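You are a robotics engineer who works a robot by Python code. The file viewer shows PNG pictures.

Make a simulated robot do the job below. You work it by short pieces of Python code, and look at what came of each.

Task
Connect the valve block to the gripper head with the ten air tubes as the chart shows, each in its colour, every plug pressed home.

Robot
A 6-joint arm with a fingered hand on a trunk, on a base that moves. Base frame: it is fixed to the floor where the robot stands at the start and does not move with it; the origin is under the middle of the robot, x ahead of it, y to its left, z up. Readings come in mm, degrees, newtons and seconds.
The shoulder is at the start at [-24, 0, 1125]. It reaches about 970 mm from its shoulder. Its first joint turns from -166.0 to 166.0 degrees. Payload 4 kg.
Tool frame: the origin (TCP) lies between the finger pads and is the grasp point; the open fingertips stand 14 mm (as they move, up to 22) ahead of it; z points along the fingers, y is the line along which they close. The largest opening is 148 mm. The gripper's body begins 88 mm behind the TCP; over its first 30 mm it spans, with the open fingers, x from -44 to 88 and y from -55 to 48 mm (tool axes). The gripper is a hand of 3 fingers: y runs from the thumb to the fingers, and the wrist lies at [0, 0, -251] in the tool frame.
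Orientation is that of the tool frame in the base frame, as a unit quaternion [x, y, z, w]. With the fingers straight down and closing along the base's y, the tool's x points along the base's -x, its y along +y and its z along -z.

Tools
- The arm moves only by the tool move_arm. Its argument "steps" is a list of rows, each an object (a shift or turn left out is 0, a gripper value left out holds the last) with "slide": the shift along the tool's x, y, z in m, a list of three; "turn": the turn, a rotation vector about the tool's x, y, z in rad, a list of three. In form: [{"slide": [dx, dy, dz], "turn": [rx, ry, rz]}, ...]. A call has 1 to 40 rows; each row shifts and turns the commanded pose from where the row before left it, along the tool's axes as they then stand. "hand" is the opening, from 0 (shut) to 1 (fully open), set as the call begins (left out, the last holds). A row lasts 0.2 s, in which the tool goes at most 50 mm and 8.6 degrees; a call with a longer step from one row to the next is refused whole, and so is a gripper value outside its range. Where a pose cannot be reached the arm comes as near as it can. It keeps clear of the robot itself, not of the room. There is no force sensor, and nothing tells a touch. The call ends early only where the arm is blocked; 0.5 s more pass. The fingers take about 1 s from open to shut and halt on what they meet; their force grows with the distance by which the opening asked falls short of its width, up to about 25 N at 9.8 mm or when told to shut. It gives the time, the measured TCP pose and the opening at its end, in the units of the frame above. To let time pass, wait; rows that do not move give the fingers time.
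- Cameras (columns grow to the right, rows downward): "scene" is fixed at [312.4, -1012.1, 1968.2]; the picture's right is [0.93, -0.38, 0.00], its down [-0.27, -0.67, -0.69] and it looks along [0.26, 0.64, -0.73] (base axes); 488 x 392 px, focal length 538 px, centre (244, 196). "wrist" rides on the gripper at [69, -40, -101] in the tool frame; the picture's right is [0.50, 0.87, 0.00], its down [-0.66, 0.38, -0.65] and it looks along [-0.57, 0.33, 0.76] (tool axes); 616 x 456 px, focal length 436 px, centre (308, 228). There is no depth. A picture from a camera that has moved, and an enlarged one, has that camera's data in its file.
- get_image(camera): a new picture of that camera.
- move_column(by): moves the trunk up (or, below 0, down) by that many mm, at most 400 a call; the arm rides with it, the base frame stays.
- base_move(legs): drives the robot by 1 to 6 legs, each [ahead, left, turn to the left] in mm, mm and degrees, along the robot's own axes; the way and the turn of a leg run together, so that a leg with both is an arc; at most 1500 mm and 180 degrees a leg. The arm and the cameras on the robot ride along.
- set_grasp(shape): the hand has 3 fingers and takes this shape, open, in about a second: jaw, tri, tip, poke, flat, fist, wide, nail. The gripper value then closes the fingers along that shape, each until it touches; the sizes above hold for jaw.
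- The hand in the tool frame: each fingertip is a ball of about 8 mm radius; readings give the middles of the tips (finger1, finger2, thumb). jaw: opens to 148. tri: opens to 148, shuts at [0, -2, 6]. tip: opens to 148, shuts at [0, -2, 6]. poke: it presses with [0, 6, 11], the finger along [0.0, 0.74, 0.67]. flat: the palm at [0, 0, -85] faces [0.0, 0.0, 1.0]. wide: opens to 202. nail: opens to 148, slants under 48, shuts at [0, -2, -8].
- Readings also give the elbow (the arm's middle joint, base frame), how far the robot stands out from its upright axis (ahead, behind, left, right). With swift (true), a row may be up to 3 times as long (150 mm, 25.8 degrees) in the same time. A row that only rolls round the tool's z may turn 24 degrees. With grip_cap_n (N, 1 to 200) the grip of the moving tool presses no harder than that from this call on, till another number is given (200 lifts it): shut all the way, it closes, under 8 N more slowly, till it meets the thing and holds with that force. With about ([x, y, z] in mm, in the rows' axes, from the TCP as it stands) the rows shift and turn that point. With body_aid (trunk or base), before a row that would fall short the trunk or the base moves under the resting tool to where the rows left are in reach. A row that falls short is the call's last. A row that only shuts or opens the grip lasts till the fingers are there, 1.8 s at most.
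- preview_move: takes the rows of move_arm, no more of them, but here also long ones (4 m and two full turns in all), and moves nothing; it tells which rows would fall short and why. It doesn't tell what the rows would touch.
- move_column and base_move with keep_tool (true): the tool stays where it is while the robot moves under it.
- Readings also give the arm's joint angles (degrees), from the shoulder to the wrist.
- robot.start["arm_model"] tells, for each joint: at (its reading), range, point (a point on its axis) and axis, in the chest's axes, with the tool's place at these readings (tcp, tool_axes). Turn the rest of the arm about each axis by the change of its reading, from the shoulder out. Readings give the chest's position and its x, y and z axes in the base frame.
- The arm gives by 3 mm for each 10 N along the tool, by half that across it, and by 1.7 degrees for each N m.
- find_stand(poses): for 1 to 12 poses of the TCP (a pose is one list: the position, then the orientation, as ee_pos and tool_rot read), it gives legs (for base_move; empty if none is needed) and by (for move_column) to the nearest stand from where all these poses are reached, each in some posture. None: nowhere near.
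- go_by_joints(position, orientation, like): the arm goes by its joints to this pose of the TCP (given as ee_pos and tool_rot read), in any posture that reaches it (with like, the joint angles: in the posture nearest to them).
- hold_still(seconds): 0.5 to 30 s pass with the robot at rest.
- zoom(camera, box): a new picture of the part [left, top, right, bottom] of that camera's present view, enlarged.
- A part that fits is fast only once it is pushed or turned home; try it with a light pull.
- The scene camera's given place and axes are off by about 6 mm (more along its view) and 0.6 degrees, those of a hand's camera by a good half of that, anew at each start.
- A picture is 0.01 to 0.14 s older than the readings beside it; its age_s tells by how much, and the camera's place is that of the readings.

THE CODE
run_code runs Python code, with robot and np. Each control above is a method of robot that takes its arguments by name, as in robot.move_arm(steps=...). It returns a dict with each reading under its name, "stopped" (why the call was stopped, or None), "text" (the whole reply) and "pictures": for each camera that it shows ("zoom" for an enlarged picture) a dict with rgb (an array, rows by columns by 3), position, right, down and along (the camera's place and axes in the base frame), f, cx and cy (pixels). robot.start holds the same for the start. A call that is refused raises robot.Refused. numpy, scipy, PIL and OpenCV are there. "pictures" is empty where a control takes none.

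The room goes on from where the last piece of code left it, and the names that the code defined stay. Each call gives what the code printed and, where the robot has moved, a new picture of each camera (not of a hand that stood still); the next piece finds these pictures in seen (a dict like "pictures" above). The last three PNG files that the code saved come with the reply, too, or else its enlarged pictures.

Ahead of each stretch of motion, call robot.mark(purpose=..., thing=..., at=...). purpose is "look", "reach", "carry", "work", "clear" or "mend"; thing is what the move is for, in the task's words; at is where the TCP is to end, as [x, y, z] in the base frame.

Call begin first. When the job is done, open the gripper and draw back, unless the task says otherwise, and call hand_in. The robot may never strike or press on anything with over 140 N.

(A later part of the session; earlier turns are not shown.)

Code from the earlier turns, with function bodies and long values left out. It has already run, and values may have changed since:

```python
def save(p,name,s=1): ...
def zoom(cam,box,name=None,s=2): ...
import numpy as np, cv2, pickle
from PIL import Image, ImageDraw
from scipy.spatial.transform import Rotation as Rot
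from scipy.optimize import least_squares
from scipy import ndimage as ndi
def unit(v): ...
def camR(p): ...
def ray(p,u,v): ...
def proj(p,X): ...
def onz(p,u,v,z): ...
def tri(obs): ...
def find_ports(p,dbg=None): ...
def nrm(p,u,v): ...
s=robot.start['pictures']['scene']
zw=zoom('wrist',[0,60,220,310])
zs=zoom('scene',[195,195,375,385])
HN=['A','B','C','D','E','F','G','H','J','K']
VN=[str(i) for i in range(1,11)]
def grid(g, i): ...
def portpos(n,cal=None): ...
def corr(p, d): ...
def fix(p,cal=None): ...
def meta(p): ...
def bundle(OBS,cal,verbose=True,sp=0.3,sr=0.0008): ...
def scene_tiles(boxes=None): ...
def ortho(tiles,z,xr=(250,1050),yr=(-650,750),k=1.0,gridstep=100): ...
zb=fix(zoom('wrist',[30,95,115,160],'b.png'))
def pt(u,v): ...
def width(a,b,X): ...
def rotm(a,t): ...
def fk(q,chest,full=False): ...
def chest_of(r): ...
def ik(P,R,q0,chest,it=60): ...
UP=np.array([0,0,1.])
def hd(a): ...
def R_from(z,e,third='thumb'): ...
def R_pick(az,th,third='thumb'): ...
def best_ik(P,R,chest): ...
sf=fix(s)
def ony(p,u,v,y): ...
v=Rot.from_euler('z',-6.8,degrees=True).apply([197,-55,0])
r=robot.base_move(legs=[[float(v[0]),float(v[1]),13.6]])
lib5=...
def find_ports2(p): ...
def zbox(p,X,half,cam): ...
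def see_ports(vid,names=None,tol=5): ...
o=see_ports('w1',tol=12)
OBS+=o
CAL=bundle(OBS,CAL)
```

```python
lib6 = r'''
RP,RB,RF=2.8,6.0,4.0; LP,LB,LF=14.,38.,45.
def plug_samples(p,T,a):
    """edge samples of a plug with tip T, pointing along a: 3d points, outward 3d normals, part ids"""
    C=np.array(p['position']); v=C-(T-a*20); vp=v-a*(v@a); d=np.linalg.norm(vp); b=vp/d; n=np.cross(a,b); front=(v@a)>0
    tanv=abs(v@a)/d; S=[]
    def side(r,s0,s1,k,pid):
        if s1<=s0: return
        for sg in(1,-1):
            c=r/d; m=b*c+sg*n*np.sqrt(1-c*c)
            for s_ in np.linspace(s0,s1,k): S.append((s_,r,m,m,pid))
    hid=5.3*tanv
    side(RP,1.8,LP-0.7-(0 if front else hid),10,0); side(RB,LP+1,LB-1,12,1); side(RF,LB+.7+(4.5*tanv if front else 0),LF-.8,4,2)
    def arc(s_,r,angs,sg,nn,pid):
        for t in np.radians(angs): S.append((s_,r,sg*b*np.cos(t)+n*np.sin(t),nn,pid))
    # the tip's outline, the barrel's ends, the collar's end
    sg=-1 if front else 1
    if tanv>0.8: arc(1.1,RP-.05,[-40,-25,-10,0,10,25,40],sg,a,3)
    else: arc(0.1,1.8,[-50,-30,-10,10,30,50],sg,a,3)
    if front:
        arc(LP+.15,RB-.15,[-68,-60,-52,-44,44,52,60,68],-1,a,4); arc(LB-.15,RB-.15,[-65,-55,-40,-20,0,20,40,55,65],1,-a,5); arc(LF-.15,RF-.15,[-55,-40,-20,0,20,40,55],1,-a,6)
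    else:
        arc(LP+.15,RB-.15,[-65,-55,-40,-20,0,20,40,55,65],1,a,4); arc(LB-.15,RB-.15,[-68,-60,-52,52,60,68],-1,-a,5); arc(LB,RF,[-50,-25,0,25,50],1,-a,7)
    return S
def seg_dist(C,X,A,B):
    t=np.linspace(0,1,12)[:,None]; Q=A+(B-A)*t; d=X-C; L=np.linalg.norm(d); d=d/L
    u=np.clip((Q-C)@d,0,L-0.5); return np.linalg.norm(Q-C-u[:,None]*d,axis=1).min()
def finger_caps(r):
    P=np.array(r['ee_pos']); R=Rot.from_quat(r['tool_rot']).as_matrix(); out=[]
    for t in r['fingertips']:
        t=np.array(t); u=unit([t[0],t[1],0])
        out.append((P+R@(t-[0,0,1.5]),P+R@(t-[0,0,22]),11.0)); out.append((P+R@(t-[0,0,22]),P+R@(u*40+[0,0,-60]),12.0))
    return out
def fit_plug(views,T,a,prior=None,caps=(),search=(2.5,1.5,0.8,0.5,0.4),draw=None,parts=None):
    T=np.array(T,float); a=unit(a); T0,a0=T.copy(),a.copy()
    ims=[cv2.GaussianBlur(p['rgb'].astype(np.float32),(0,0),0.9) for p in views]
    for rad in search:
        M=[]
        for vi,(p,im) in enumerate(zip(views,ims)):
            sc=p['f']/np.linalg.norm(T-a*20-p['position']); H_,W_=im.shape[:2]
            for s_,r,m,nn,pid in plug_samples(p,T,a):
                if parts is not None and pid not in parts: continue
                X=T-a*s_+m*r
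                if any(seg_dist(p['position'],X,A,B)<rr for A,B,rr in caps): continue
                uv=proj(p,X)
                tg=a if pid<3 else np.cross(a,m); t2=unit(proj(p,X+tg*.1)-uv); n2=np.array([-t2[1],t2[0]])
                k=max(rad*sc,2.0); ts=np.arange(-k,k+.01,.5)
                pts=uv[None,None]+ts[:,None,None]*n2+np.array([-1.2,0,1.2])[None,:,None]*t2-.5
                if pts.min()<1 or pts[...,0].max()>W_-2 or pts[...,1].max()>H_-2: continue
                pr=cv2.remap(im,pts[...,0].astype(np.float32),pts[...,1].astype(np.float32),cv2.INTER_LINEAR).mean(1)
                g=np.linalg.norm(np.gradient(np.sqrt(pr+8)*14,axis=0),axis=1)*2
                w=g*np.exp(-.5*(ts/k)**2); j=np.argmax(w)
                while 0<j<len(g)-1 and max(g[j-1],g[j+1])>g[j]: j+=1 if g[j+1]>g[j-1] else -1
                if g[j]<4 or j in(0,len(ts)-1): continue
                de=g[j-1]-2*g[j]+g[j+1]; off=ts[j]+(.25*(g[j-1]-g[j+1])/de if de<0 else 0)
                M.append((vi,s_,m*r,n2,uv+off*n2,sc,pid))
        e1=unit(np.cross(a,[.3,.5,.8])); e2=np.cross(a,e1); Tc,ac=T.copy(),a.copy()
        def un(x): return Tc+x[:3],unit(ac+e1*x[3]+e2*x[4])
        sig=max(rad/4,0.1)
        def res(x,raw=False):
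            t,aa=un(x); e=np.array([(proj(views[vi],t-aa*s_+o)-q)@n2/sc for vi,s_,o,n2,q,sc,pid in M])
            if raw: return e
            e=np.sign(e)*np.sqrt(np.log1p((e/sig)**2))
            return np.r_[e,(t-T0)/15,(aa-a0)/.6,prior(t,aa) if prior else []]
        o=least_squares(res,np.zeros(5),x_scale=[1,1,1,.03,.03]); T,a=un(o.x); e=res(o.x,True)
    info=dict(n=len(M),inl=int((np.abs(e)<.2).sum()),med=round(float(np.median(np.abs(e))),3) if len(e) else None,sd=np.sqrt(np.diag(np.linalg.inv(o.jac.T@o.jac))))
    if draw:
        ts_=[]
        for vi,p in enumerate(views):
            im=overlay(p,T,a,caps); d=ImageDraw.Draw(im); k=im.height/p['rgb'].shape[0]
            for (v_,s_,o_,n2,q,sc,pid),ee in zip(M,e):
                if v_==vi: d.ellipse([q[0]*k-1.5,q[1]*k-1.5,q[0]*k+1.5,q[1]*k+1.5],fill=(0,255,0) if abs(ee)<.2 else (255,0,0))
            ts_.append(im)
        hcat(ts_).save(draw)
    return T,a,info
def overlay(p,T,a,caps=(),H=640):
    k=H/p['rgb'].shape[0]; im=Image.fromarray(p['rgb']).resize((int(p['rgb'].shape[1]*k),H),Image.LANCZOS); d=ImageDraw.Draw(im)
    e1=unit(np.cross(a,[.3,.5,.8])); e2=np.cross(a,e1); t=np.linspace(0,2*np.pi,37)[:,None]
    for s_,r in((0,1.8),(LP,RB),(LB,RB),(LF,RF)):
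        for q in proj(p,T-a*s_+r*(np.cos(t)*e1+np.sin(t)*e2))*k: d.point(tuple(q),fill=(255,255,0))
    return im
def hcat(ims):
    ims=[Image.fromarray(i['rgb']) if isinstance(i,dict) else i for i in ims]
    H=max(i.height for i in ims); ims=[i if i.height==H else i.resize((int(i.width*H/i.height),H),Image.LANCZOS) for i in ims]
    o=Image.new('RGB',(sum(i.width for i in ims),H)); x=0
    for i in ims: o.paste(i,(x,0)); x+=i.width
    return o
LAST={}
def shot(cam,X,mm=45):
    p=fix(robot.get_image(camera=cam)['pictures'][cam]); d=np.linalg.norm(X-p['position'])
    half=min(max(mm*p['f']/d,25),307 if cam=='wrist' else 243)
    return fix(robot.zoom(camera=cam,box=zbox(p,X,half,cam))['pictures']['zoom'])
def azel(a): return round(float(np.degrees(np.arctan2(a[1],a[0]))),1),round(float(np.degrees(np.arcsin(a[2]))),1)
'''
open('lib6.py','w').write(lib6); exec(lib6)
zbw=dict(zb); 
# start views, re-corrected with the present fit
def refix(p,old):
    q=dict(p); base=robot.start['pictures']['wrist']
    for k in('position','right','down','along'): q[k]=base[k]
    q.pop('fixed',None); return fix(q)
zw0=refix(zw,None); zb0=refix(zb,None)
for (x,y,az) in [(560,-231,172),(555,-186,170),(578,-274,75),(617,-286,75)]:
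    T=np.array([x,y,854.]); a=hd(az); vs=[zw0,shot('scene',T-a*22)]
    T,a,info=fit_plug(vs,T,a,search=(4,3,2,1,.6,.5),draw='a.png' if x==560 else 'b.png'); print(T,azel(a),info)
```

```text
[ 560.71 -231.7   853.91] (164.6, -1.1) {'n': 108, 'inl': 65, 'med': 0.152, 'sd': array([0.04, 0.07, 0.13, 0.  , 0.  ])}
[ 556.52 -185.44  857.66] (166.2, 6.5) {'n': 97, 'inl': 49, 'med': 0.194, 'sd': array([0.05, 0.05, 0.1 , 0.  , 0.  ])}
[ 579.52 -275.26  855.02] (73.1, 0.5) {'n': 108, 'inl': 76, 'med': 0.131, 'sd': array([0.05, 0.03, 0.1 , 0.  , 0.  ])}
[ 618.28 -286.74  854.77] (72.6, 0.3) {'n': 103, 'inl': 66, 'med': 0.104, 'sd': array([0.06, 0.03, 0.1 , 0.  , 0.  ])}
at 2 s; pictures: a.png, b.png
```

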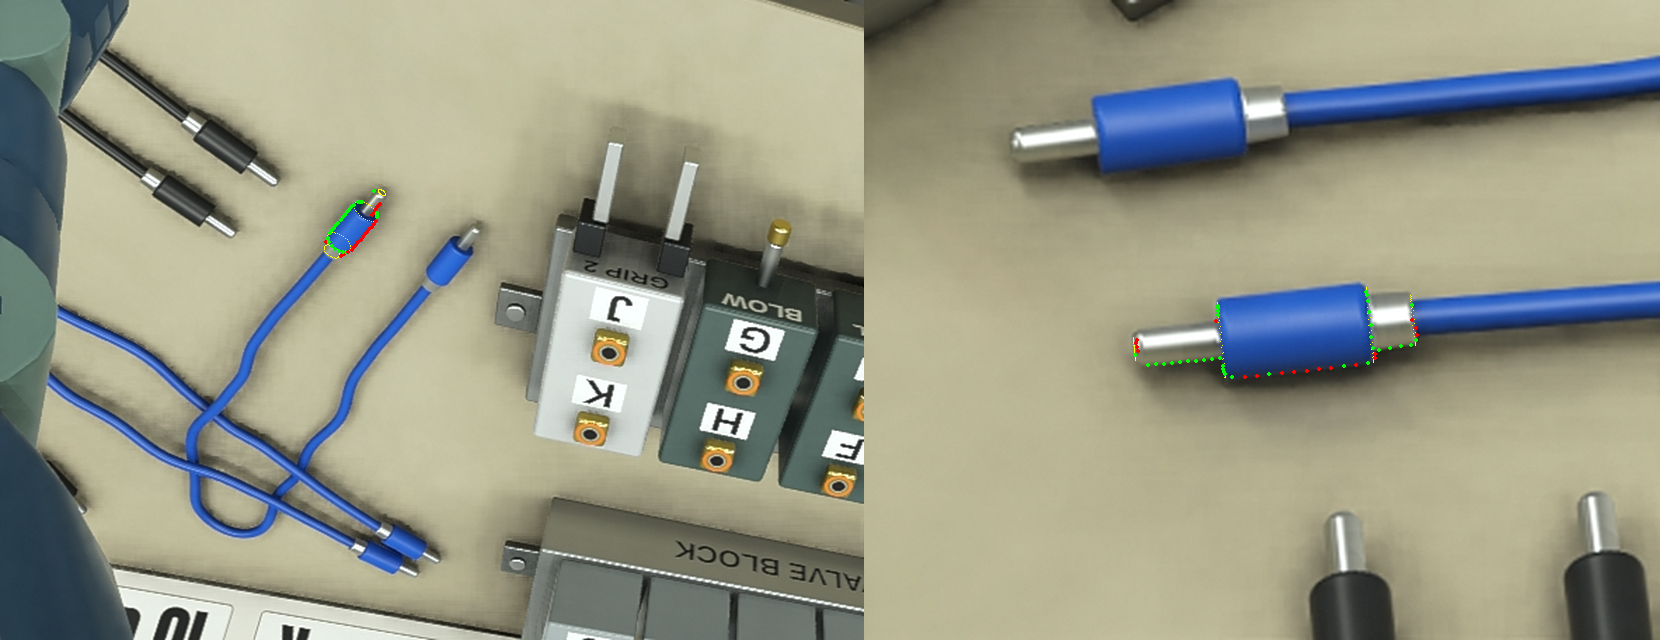

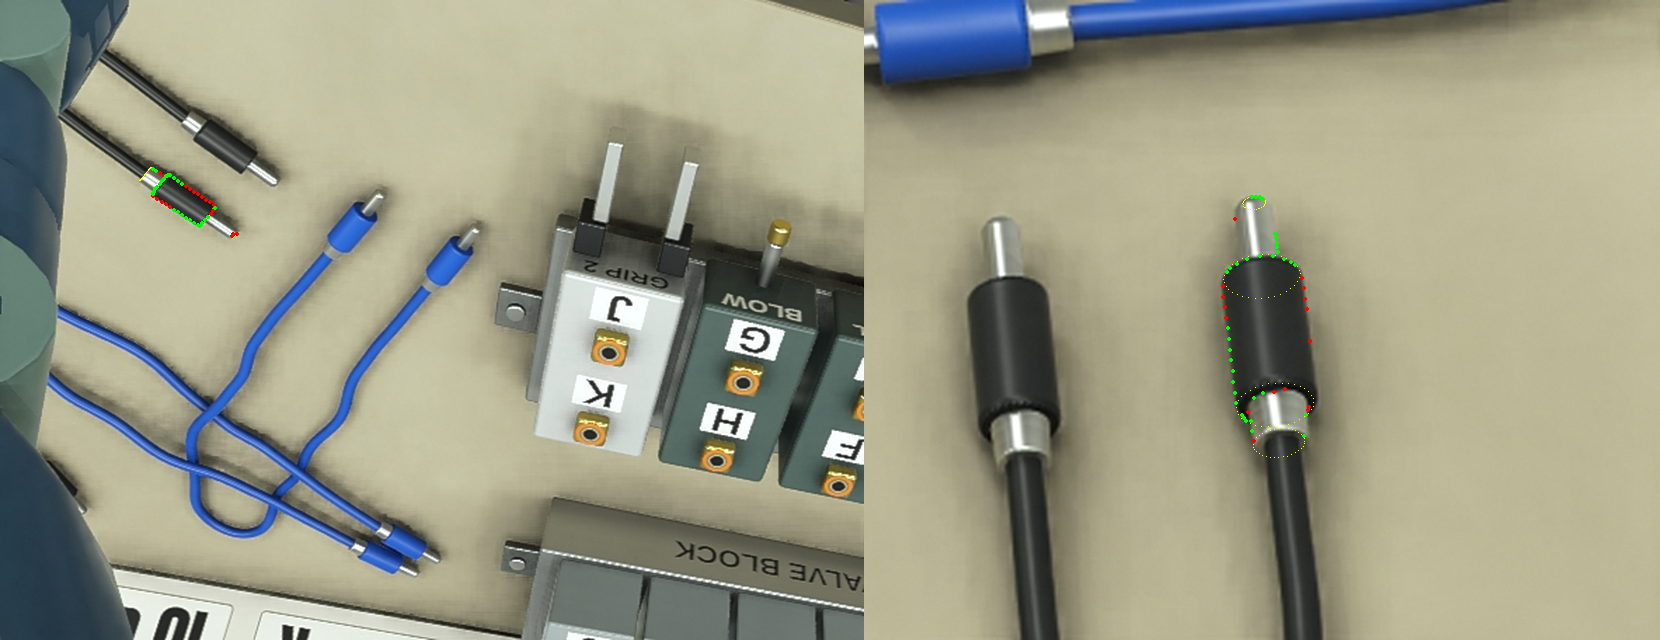

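```python
lib7 = r'''
from scipy.spatial.transform import Slerp
ST={'r':None,'cmd':None}; LOG=[]
def pose(r=None):
    r=r or ST['r']; return np.array(r['ee_pos'],float),Rot.from_quat(r['tool_rot']).as_matrix()
def path(start,wps,v=42.,w=7.5,blend=25.,ease=True):
    """poses every 0.2 s through waypoints (P,R[,speed]); corners are rounded"""
    Ps=[start[0]];Rs=[start[1]]; dense=[(start[0],start[1],0.)]
    for wp in wps:
        P,R=np.array(wp[0],float),wp[1]; vv=wp[2] if len(wp)>2 else v
        rv=Rot.from_matrix(Rs[-1].T@R).as_rotvec(); T=max(np.linalg.norm(P-Ps[-1])/vv,np.degrees(np.linalg.norm(rv))/w,0.5); t0=dense[-1][2]
        for u in np.linspace(0,1,int(T*20)+2)[1:]: dense.append((Ps[-1]+(P-Ps[-1])*u,Rs[-1]@Rot.from_rotvec(rv*u).as_matrix(),t0+T*u))
        Ps.append(P);Rs.append(R)
    t=np.array([d[2] for d in dense]); DP=np.array([d[0] for d in dense]); sl=Slerp(t,Rot.from_matrix([d[1] for d in dense]))
    hw=0.7 if (ease and t[-1]>1.5) else 0.0
    n=max(1,int(np.ceil(t[-1]+2*hw-1e-6))); out=[]
    for k in range(1,n+1):
        tc=-hw+(t[-1]+2*hw)*k/n; ts=np.clip(tc+np.linspace(-hw,hw,9),0,t[-1])
        out.append((np.array([np.interp(ts,t,DP[:,i]).mean() for i in range(3)]),sl(ts).mean().as_matrix()))
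    return out
def rows_of(start,poses):
    rows=[];P,R=start
    for P2,R2 in poses:
        rows.append({'slide':[float(x) for x in R.T@(P2-P)/1000],'turn':[float(x) for x in Rot.from_matrix(R.T@R2).as_rotvec()]}); P,R=P2,R2
    return rows
def check(poses,q=None,chest=None,verbose=True):
    q=np.array(ST['r']['joint angles'] if q is None else q,float); ch=chest or chest_of(ST['r']); worst=0;Q=[q]
    for P,R in poses:
        q,e=ik(P,R,q,ch); worst=max(worst,e); Q.append(q)
    Q=np.array(Q)
    if verbose: print('rows',len(poses),'ik err',round(worst,2),'end',Q[-1].round(),'min',Q.min(0).round(),'max',Q.max(0).round(),'step',np.abs(np.diff(Q,axis=0)).max().round())
    return worst,Q
def run(poses,hand=None,cap=None,extra=0,quiet=False):
    start=ST['cmd']; rows=rows_of(start,poses)+[{'slide':[0,0,0]}]*extra
    for i in range(0,len(rows),40):
        kw=dict(steps=rows[i:i+40])
        if hand is not None: kw['hand']=float(hand)
        if cap is not None: kw['grip_cap_n']=cap
        r=robot.move_arm(**kw); ST['r']=r; LOG.append({k:v for k,v in r.items() if k!='pictures'})
        if r['stopped']: print('STOPPED',r['stopped'],r['text']); ST['cmd']=pose(r); return r
    if poses: ST['cmd']=poses[-1]
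    if not quiet: status()
    return r
def status():
    r=ST['r']; P,R=pose(r); Pc,Rc=ST['cmd']
    print('t',r['time'],'P',P,'dP',P-Pc,'dR',np.degrees(Rot.from_matrix(R@Rc.T).as_rotvec()),'w',r['grip_width'],'tips',r['fingertips'],'q',np.round(r['joint angles']))
def go(wps,hand=None,cap=None,extra=0,dry=False,quiet=False,**kw):
    poses=path(ST['cmd'],wps,**kw); e,Q=check(poses,verbose=dry or not quiet)
    if dry or e>1.5:
        pv=robot.preview_move(steps=rows_of(ST['cmd'],poses)[:40]); print(pv['text'])
        if not dry: raise RuntimeError('not reachable')
        return poses
    return run(poses,hand,cap,extra,quiet)
def grip(hand,cap=None,n=1): return run([],hand,cap,extra=n)
def mark(p,thing,at): robot.mark(purpose=p,thing=thing,at=[float(x) for x in at])
'''
open('lib7.py','w').write(lib7); exec(lib7)
ST['r']=r; ST['cmd']=pose(r)
TZ=848.3
T=np.array([560.7,-231.7,854.7]); az=165
Rg=R_pick(az,40); Pp=np.array([0,9,6.])
Pg=T-hd(az)*31+[0,0,2]-Rg@Pp
pre=Pg+[0,0,45]-hd(az)*15
go([(pre,Rg)],dry=True);
```

```text
rows 18 ik err 0.0 end [34. 52.  0. 71. -0. 91. -7.] min [  26.   -9.    0.   71.   -8.   76. -119.] max [ 34.  52.   0. 104.   4.  91.  -7.] step 8.0
every row is in reach
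fingertips at the last pose, as now bent (base frame): [[647.0, -182.0, 881.0], [610.0, -319.0, 882.0], [537.0, -226.0, 960.0]]
at 2 s; pictures: scene, wrist
```

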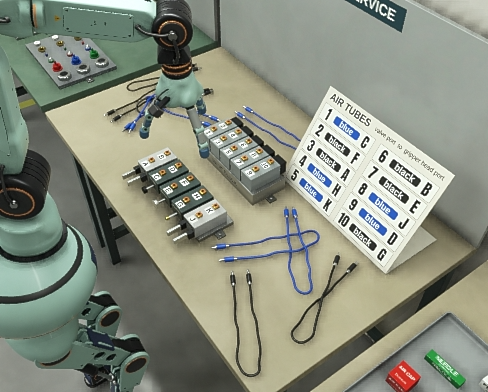

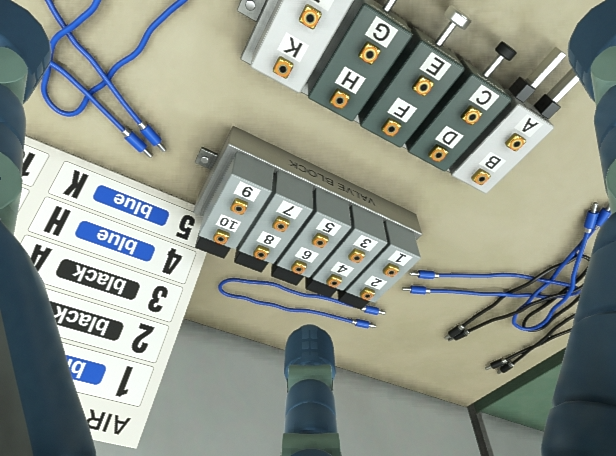

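```python
mark('reach','blue air tube',Pg)
go([(pre,Rg)],hand=0.23)
o=see_ports('w2',tol=8); print([x[1] for x in o]); OBS+=o
CAL=bundle(OBS,CAL)
vs=[shot('wrist',T-hd(az)*22,40),shot('scene',T-hd(az)*22,60)]
T1,a1,info=fit_plug(vs,T,hd(az),caps=finger_caps(ST['r']),search=(4,3,2,1,.6,.5),draw='a.png'); print(T1,azel(a1),info)
```

```text
rows 18 ik err 0.0 end [34. 52.  0. 71. -0. 91. -7.] min [  26.   -9.    0.   71.   -8.   76. -119.] max [ 34.  52.   0. 104.   4.  91.  -7.] step 8.0
t 6.0 P [ 600.9 -243.4  911.9] dP [-1.3  -0.58 -0.18] dR [-0.22  0.08  0.12] w 33.0 tips [[21.2, 11.7, 6.1], [-21.1, 12.3, 6.3], [-0.5, -24.9, 5.3]] q [34. 52.  0. 71. -0. 91. -7.]
[]
rms mm 0.024953608279746492 max 0.07500213714383973
W [-0.27 -0.04  0.45] [-0.31  0.95  1.04]
S [-0.29 -0.08 -0.21] [-0.29  0.37 -3.97]
H [546.63  18.44 912.49] 13.411048866037742 [64.1  52.04]
V [741.46  64.87 948.42] 13.406228977357555 [52.07 52.01]
sd W [0.06 0.1  0.11] [1.96 2.13 2.3 ] H [1.82 1.87 2.67] V [2.1  2.01 2.67]
w0 [-0.    0.    0.03] [-0.07  0.01 -0.03]
w1 [-0.   -0.   -0.02] [0.07 0.01 0.04]
[ 562.13 -230.67  857.53] (167.9, 13.7) {'n': 38, 'inl': 24, 'med': 0.176, 'sd': array([0.07, 0.09, 0.13, 0.01, 0.  ])}
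at 6 s; pictures: scene, wrist, a.png
```

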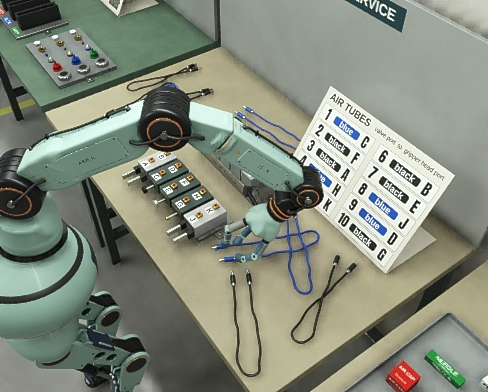

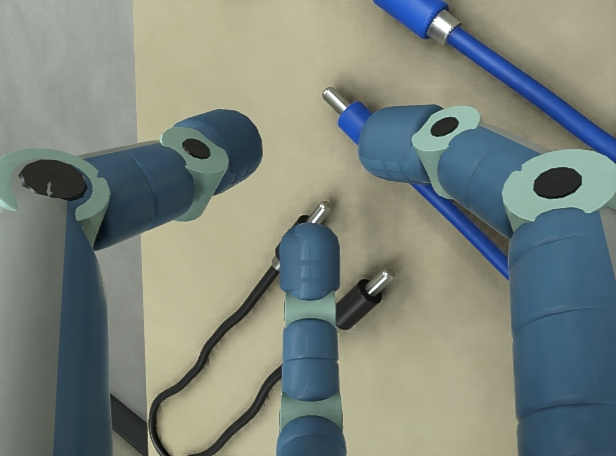

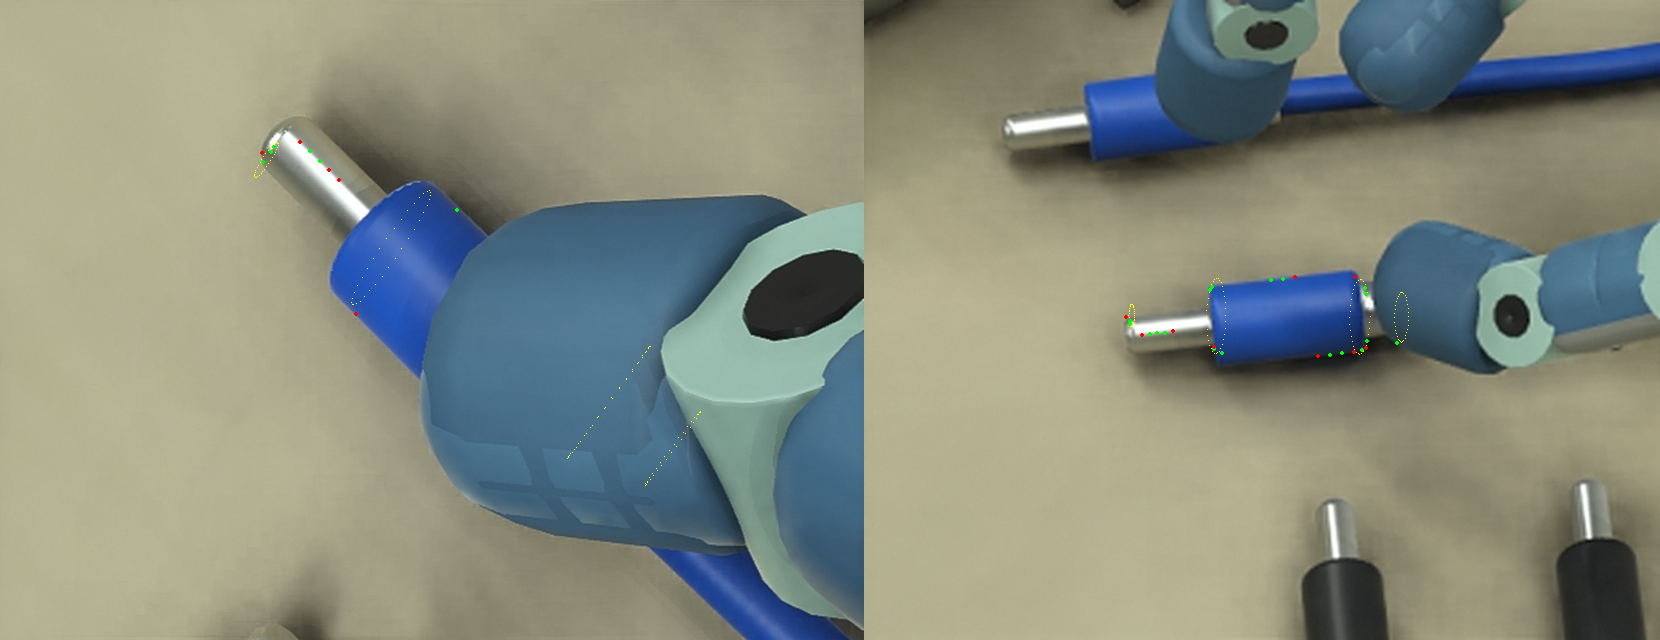

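```python
raw=lambda cam,box: robot.zoom(camera=cam,box=box)['pictures']['zoom']
za=raw('wrist',[290,180,410,330]); zc=raw('wrist',[310,70,410,145]); zd=raw('wrist',[370,0,480,80])
hcat([overlay(fix(za),np.array([0,0,0.]),UP),]).save('a.png'); save(zc,'b.png',2); save(zd,'c.png',2); save(za,'a.png',2)
for z_ in (za,zc,zd): print(z_['f'],z_['cx'],z_['cy'])
```

```text
1324.4 180.3 145.9
2648.8 -8.2 960.6
2439.7 -347.2 1276.8
at 6 s; pictures: b.png, c.png, a.png
```

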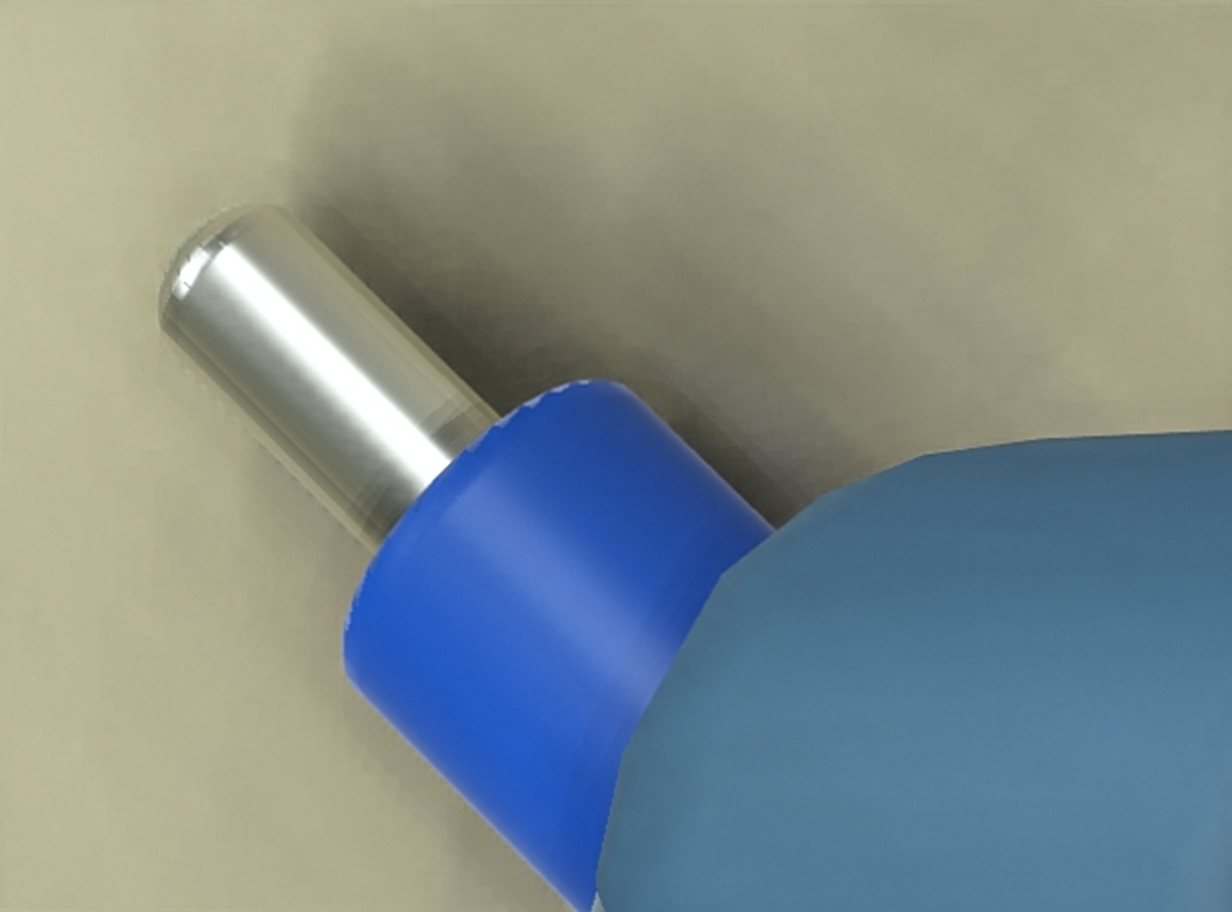

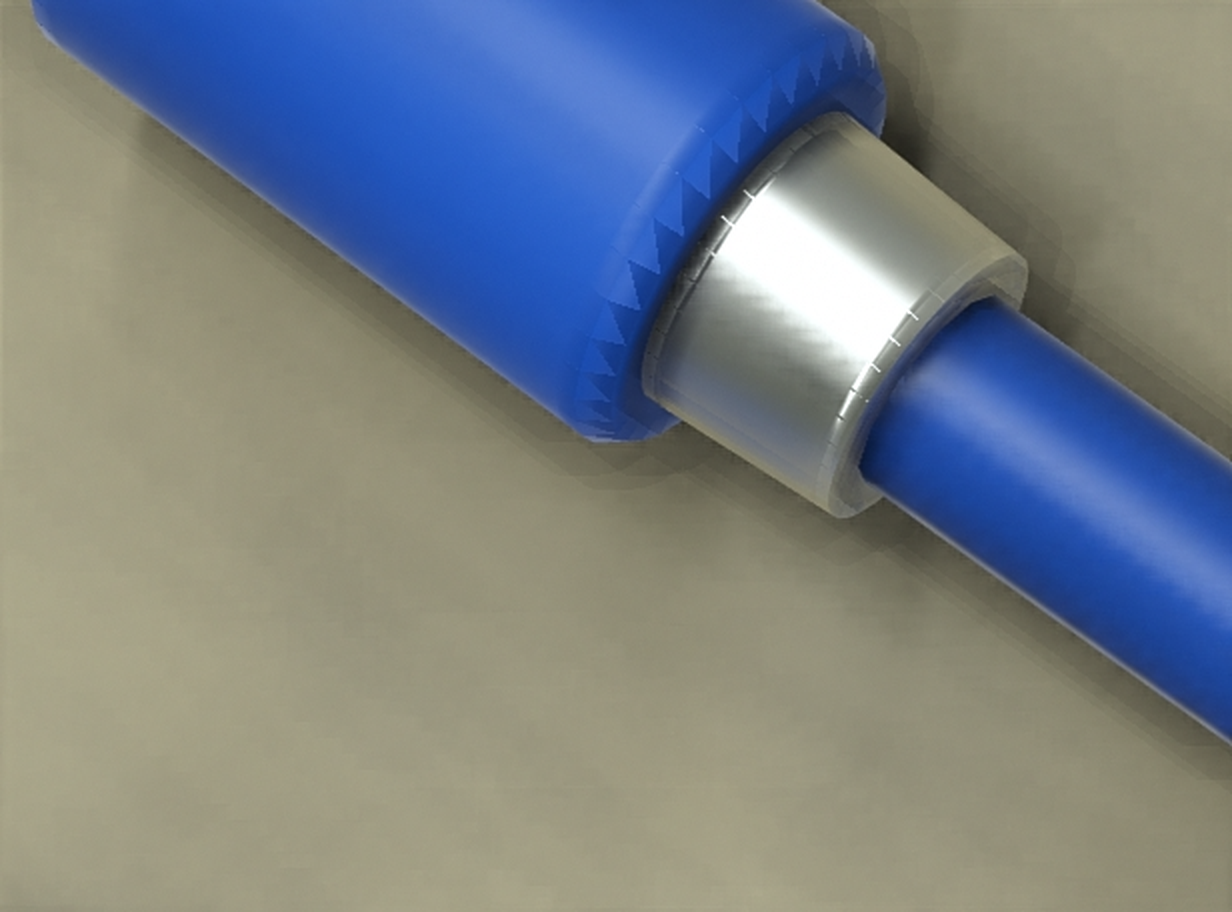

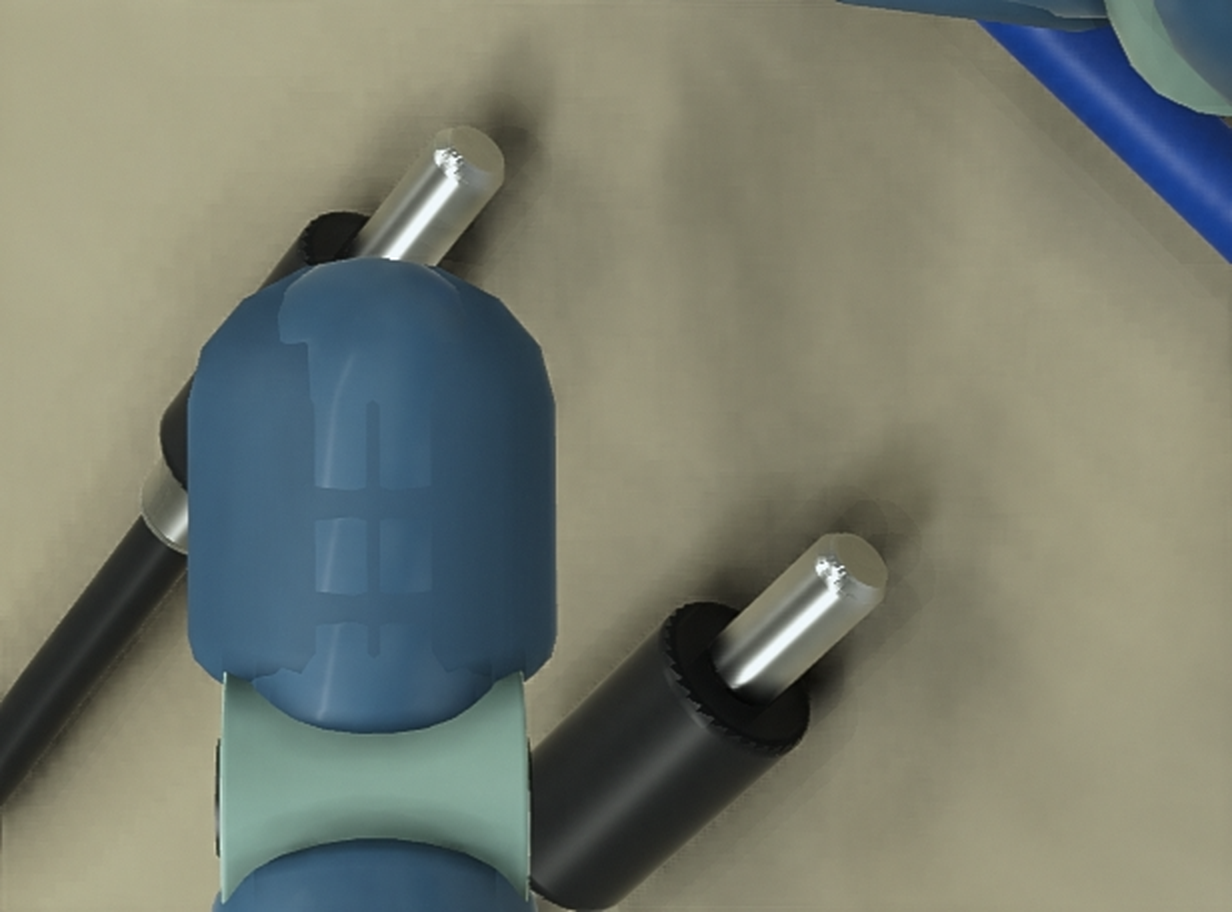

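```python
def wid(z,a,b,X):
    z=fix(z); return np.arccos(ray(z,a[0]/2,a[1]/2)@ray(z,b[0]/2,b[1]/2))*np.linalg.norm(X-z['position'])
print('barrel',wid(zc,(347,675),(628,385),T-hd(165)*15),'pin',wid(zc,(165,330),(290,208),T-hd(165)*1.5))
Tb=np.array([556,-186,854.7]); print('ferr',wid(zd,(835,515),(1020,252),Tb-hd(166)*45),'barrel',wid(zd,(578,435),(868,38),Tb-hd(166)*37.5),'tube',wid(zd,(1090,642),(1208,447),Tb-hd(166)*55))
RB=6.3;RP=2.75;RF=4.2
def flat(z0,az=None):
    def pr(t,a): 
        return [(t[2]-22*a[2]-z0)/.3,a[2]/.01]+([np.cross(a,hd(az))[2]/.01] if az is not None else [])
    return pr
PL={'B1a':(560.7,-231.7,165),'B1b':(556,-186,166),'K1a':(579.5,-275.3,73.1),'K1b':(618.3,-286.7,72.6)}
TIE=[]
def unfix(p,base):
    q=meta(p); q.pop('fixed',None)
    for k in('position','right','down','along'): q[k]=base[k]
    return q
wnow=robot.get_image(camera='wrist')['pictures']['wrist']
caps=finger_caps(ST['r'])
for n,z_,vid,base,off in [('B1a',fix(zc),'w2',wnow,[0,0,-2.5]),('B1b',fix(zd),'w2',wnow,[0,0,-2.5]),('K1b',fix(za),'w2',wnow,[0,0,-2.5])]:
    x,y,az_=PL[n]; Tq=np.array([x,y,854.7])+off
    Tq,aq,info=fit_plug([z_],Tq,hd(az_),prior=flat(852.2,az_),caps=caps,search=(3,3,2,1,.6,.5),draw={'B1a':'a.png','B1b':'b.png','K1b':'c.png'}[n]); print(n,Tq,azel(aq),info)
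    s_=38 if n=='B1b' else 14
    TIE.append((vid,n,unfix(z_,base),*proj(z_,Tq-aq*s_)))
```

```text
barrel 12.957636443433639 pin 5.711940681071258
ferr 8.424054070520826 barrel 13.052572764503184 tube 5.8959476101157815
B1a [ 559.51 -229.54  852.17] (164.7, -0.3) {'n': 37, 'inl': 29, 'med': 0.129, 'sd': array([0.17, 0.11, 0.34, 0.01, 0.01])}
B1b [ 555.48 -184.09  852.3 ] (167.5, 0.2) {'n': 26, 'inl': 21, 'med': 0.056, 'sd': array([0.13, 0.11, 0.37, 0.01, 0.01])}
K1b [ 618.25 -285.62  852.06] (73.1, -0.7) {'n': 36, 'inl': 27, 'med': 0.079, 'sd': array([0.09, 0.21, 0.36, 0.  , 0.01])}
at 6 s; pictures: a.png, b.png, c.png
```

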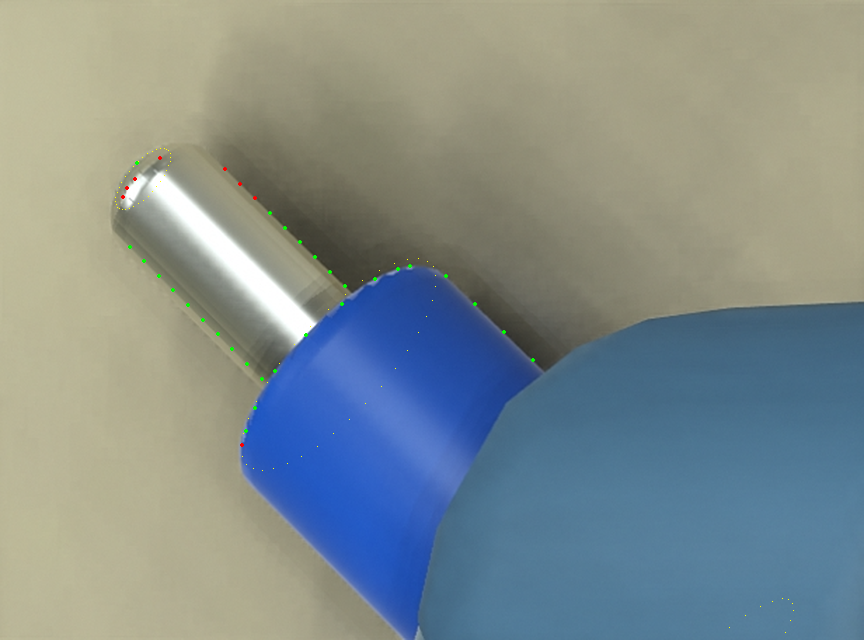

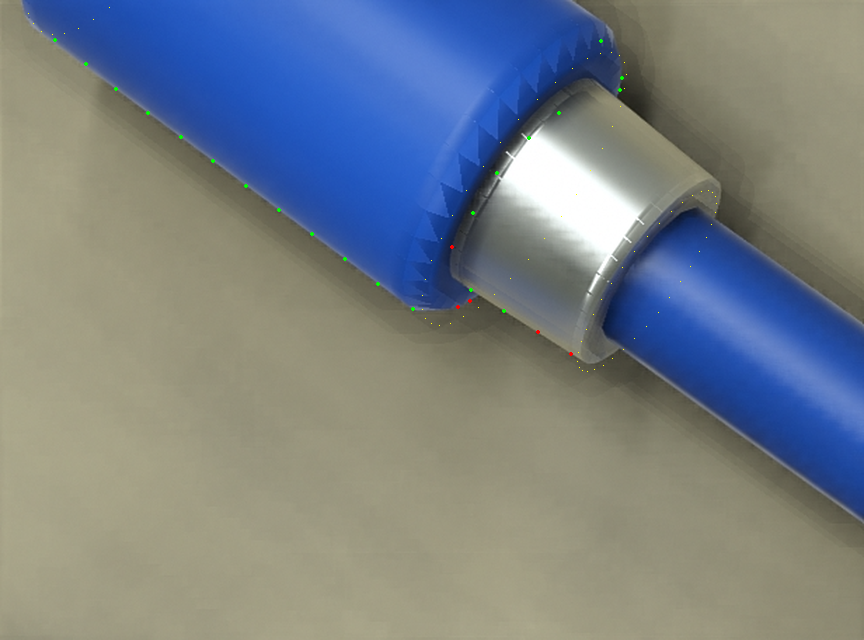

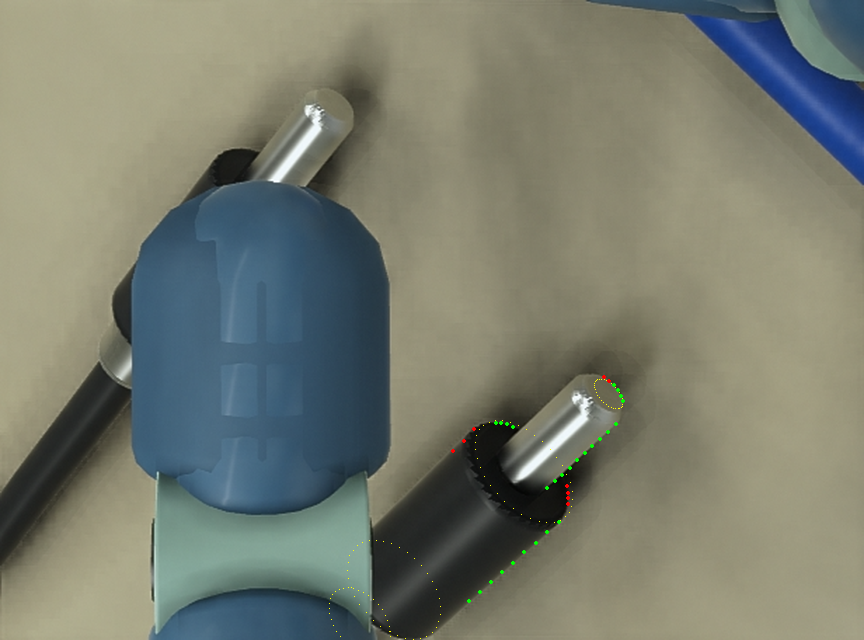

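```python
lib6=lib6.replace('RP,RB,RF=2.8,6.0,4.0','RP,RB,RF=2.87,6.5,4.22').replace('LP+.15,RB-.15','LP+.45,RB-.2').replace('LB-.15,RB-.15','LB-.45,RB-.2').replace('LF-.15,RF-.15','LF-.3,RF-.15').replace('arc(0.1,1.8','arc(0.1,2.0')
open('lib6.py','w').write(lib6); exec(lib6)
lib8=r'''
def bundle(OBS,cal,verbose=True,sp=0.3,sr=0.0008,TIE=()):
    views=sorted({o[0] for o in list(OBS)+list(TIE) if o[0]!='S'}); ties=sorted({o[1] for o in TIE}); nv=len(views)
    def unpack(x): return dict(W=x[0:6],S=x[6:12],H=x[12:18],V=x[18:24]),{v:x[24+6*i:30+6*i] for i,v in enumerate(views)},{t:x[24+6*nv+3*i:27+6*nv+3*i] for i,t in enumerate(ties)}
    ALL=list(OBS)+list(TIE); G={}
    for i,o in enumerate(ALL): G.setdefault(o[0],[]).append(i)
    N=np.array([[(o[3]-o[2]['cx'])/o[2]['f'],(o[4]-o[2]['cy'])/o[2]['f']] for o in ALL]); sg=np.array([.1]*len(OBS)+[.25]*len(TIE))[:,None]
    def res(x,split=False):
        c,dv,tp=unpack(x); pp={n:portpos(n,c) for n in HN+VN}; pp.update(tp); e=np.zeros((len(ALL),2))
        for vid,idx in G.items():
            q=corr(ALL[idx[0]][2],c['S'] if vid=='S' else c['W']+dv[vid]); Xc=(np.array([pp[ALL[i][1]] for i in idx])-q['position'])@camR(q)
            e[idx]=Xc[:,:2]-N[idx]*Xc[:,2:]
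        if split: return e
        r=list((e/sg).ravel())
        r+=list(c['W'][:3]/np.radians(.3))+list(c['W'][3:]/2.5)+list(c['S'][:3]/np.radians(.5))+list(c['S'][3:]/[5,5,9])
        r+=list((c['H'][4:]-[64,52])/.03)+list((c['V'][4:]-[52,52])/.03)
        for v in views: r+=list(dv[v][:3]/sr)+list(dv[v][3:]/sp)
        fl=[tp[t][2] for t in ties if t[0] in 'BK']
        if fl: r+=list((np.array(fl)-np.mean(fl))/.3)
        return np.array(r)
    t0=[tri([(fix(o[2],cal),o[3],o[4]) for o in TIE if o[1]==t])[0] for t in ties]
    x0=np.r_[cal['W'],cal['S'],cal['H'],cal['V'],np.zeros(6*nv),np.ravel(t0)]
    o=least_squares(res,x0,x_scale='jac',loss='soft_l1',f_scale=2.5)
    c,dv,tp=unpack(o.x); sd=np.sqrt(np.diag(np.linalg.inv(o.jac.T@o.jac)))
    if verbose:
        e=res(o.x,True); print('rms mm',np.sqrt((e**2).mean()).round(3),'max',np.abs(e).max().round(2))
        for k in 'WS': print(k,np.degrees(c[k][:3]),c[k][3:])
        for k in 'HV': print(k,c[k][:3],np.degrees(c[k][3]).round(2),c[k][4:])
        print('sd W',np.degrees(sd[:3]),sd[3:6],'H',sd[12:15],'V',sd[18:21])
        for v in views[-4:]: print(v,np.degrees(dv[v][:3]),dv[v][3:])
        print({t:tp[t].round(1) for t in ties})
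    return c
'''
open('lib8.py','w').write(lib8); exec(lib8)
TIE=[]
for n,z_,vid,base in [('B1a',fix(zc),'w2',wnow),('B1b',fix(zd),'w2',wnow),('K1b',fix(za),'w2',wnow)]:
    x,y,az_=PL[n]; Tq=np.array([x-1,y+1.8,852.2])
    Tq,aq,info=fit_plug([z_],Tq,hd(az_),prior=flat(853.,az_),caps=caps,search=(2,1,.6,.5)); print(n,Tq,azel(aq),info)
    TIE.append((vid,n,unfix(z_,base),*proj(z_,Tq-aq*(38 if n=='B1b' else 14))))
sbase=robot.start['pictures']['scene']; wbase=robot.start['pictures']['wrist']
for n,(x,y,az_) in PL.items():
    for vid,z_,base in [('S',fix(unfix(zs,sbase)|{'rgb':zs['rgb']}),sbase),('w0',zw0,wbase)]:
        Tq,aq,info=fit_plug([z_],np.array([x,y,854.7]),hd(az_),prior=flat(854.7,az_),search=(2,1.5,1,.6,.5)); print(n,vid,Tq,azel(aq),info['inl'],info['n'])
        TIE.append((vid,n,unfix(z_,base),*proj(z_,Tq-aq*(38 if n=='B1b' else 14))))
CAL=bundle(OBS,CAL,TIE=TIE)
save(fix(zc),'a.png',.3)
```

```text
B1a [ 559.6  -229.24  852.56] (163.9, -1.0) {'n': 40, 'inl': 38, 'med': 0.03, 'sd': array([0.16, 0.11, 0.33, 0.  , 0.01])}
B1b [ 555.85 -183.82  853.08] (167.4, 0.2) {'n': 29, 'inl': 24, 'med': 0.059, 'sd': array([0.13, 0.1 , 0.37, 0.01, 0.01])}
K1b [ 618.21 -285.14  852.86] (73.0, -0.5) {'n': 46, 'inl': 35, 'med': 0.079, 'sd': array([0.08, 0.21, 0.35, 0.  , 0.01])}
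B1a S [ 560.61 -232.3   854.42] (165.9, -0.8) 39 60
B1a w0 [ 560.81 -231.76  854.68] (165.3, 0.3) 28 59
B1b S [ 556.32 -186.13  854.46] (166.7, -0.6) 31 67
B1b w0 [ 555.89 -185.45  854.63] (166.2, 0.1) 19 64
K1a S [ 580.24 -275.86  854.54] (72.6, -0.3) 31 73
K1a w0 [ 578.81 -274.85  854.58] (73.9, -0.6) 26 63
K1b S [ 618.87 -287.25  854.57] (72.1, -0.3) 27 72
K1b w0 [ 618.34 -286.51  854.74] (72.9, -0.2) 27 55
rms mm 0.064 max 0.26
W [-0.29 -0.03  0.42] [0.28 1.92 2.  ]
S [-0.3  -0.08 -0.24] [-0.42 -1.12 -1.93]
H [547.1   19.57 912.9 ] 13.44 [64.01 51.99]
V [741.72  66.11 948.76] 13.44 [52.01 51.99]
sd W [0.05 0.08 0.09] [0.98 1.43 1.58] H [0.77 0.73 2.09] V [0.83 0.85 2.13]
w0 [0.   0.01 0.04] [-0.05 -0.05  0.09]
w1 [ 0.   -0.01 -0.02] [ 0.12 -0.02  0.03]
w2 [-0.01 -0.   -0.  ] [-0.06  0.1  -0.09]
{'B1a': array([ 575. , -233.8,  854.5]), 'B1b': array([ 594.1, -193.1,  854.3]), 'K1a': array([ 576.6, -287. ,  854.1]), 'K1b': array([ 615.4, -298.5,  854.3])}
at 6 s; pictures: a.png
```

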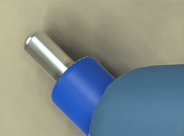

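```python
TZ=847.8
az=165; Bf=np.array([575.0,-233.8,854.3]); T=Bf+hd(az)*14
Rg=R_pick(az,40); Pp=np.array([0,9.5,6.])
Q=T-hd(az)*31; Q[2]=TZ+10
Pg=Q-Rg@Pp
err=pose()[0]-ST['cmd'][0]
go([(Pg-err+[0,0,14],Rg,30),(Pg-err,Rg,8)])
print('target',Pg)
hcat([shot('wrist',Q,45),shot('scene',Q,50)]).save('a.png')
```

```text
rows 5 ik err 0.03 end [34. 54.  0. 75. -0. 85. -7.] min [34. 52.  0. 71. -0. 85. -7.] max [34. 54.  0. 75. -0. 91. -7.] step 3.0
t 7.5 P [ 590.1 -237.3  868.1] dP [ 0.68 -0.57 -0.58] dR [ 0.02 -0.06  0.12] w 33.6 tips [[20.7, 10.5, 5.2], [-22.5, 10.1, 4.8], [-0.5, -24.9, 5.3]] q [34. 54.  0. 74. -0. 85. -7.]
target [ 588.12 -237.31  868.5 ]
at 7 s; pictures: scene, wrist, a.png
```

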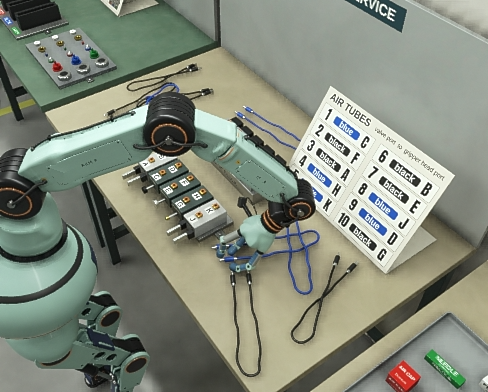

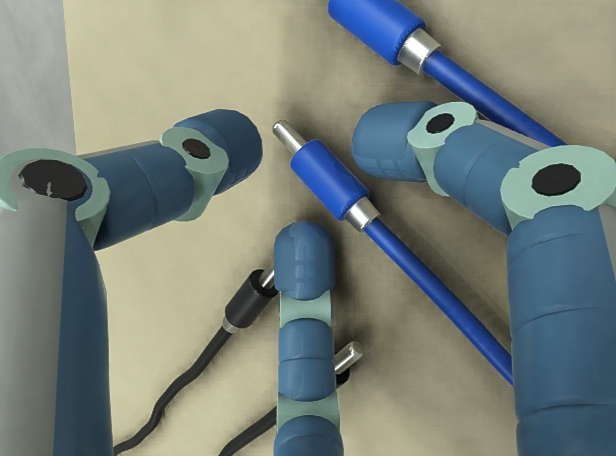

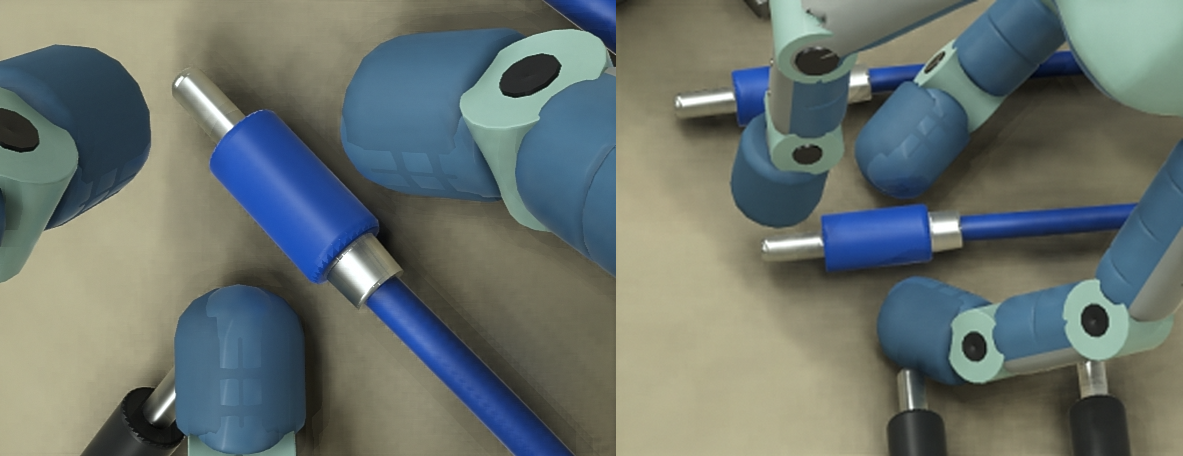

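```python
grip(0.09,n=2)
print(ST['r']['text'])
hcat([shot('wrist',Q,45),shot('scene',Q,50)]).save('a.png')
```

```text
t 9.0 P [ 589.6 -238.1  867.3] dP [ 0.18 -1.37 -1.38] dR [-0.11  0.11  0.18] w 19.1 tips [[11.2, 1.7, 2.5], [-10.7, 2.0, 2.0], [-0.1, -3.8, -2.3]] q [34. 54.  0. 74. -0. 85. -7.]
time: 9.0
ee_pos: [589.6, -238.1, 867.3]
tool_rot: [0.745, 0.573, -0.21, -0.271]
grip_width: 19.1
shape: jaw
fingertips: [[11.2, 1.7, 2.5], [-10.7, 2.0, 2.0], [-0.1, -3.8, -2.3]]
joint angles: [33.7, 54.2, 0.0, 74.3, -0.2, 85.0, -6.6]
elbow: [497.8, -169.2, 1276.5]
joints allow a turn about the tool's z of: [170.0, -160.0]
trunk travel left (down, up): [-275.0, 42.0]
robot x, y, heading: [191.4, -58.8, 13.6]
stands out: [554.0, 278.0, 349.0, 406.0]
chest position: [140.1, -68.8, 1129.5]
chest axes: [[0.964, 0.2305, -0.1322], [-0.2325, 0.9726, 0.0], [0.1286, 0.0307, 0.9912]]
at 9 s; pictures: scene, wrist, a.png
```

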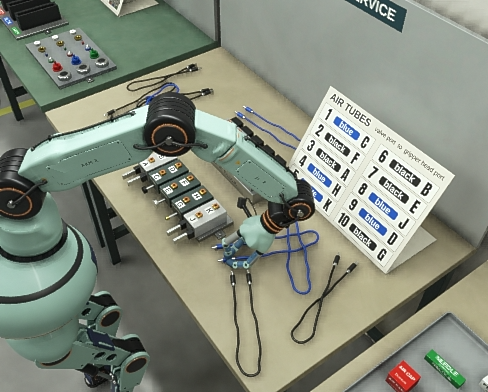

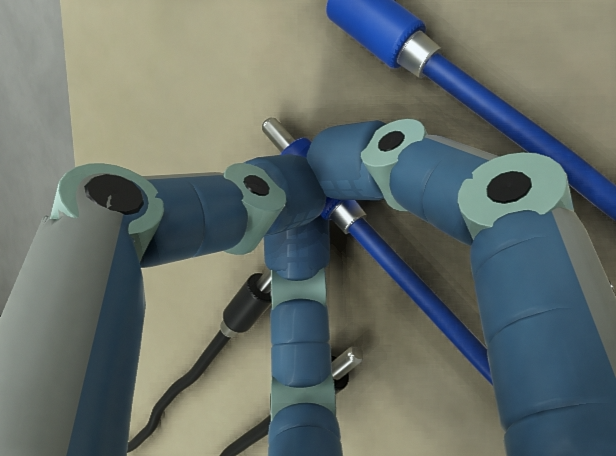

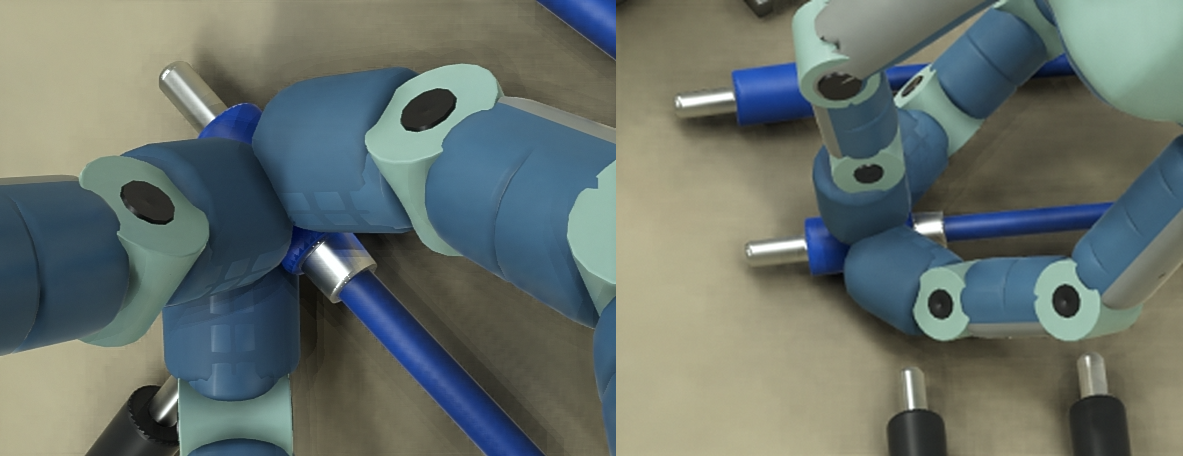

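```python
mark('mend','blue air tube',Pg-[0,0,4])
grip(0.19,n=2)
vs=[shot('wrist',Q,45),shot('scene',Q,50)]
T1,a1,info=fit_plug(vs,T+hd(az)*2,hd(az),caps=finger_caps(ST['r']),search=(3,2,1,.6,.5),draw='a.png'); print(T1,azel(a1),info)
P,R=pose(); print('tool frame',R.T@(T1-P),R.T@a1)
for t in ST['r']['fingertips']: print(P+R@t)
```

```text
t 10.8 P [ 587.7 -237.9  869.9] dP [-1.72 -1.17  1.22] dR [-0.05  0.21  0.07] w 28.0 tips [[18.0, 9.7, 4.8], [-17.9, 9.8, 5.6], [0.1, -22.1, 5.2]] q [34. 54.  0. 74. -0. 85. -7.]
[ 558.31 -230.83  853.77] (164.9, -1.8) {'n': 87, 'inl': 76, 'med': 0.098, 'sd': array([0.04, 0.04, 0.07, 0.  , 0.  ])}
tool frame [ -0.71 -12.67  31.82] [ 0.   -0.74  0.67]
[ 596.5  -221.64  859.94]
[ 586.82 -256.21  859.33]
[ 568.18 -232.57  880.19]
at 11 s; pictures: scene, wrist, a.png
```

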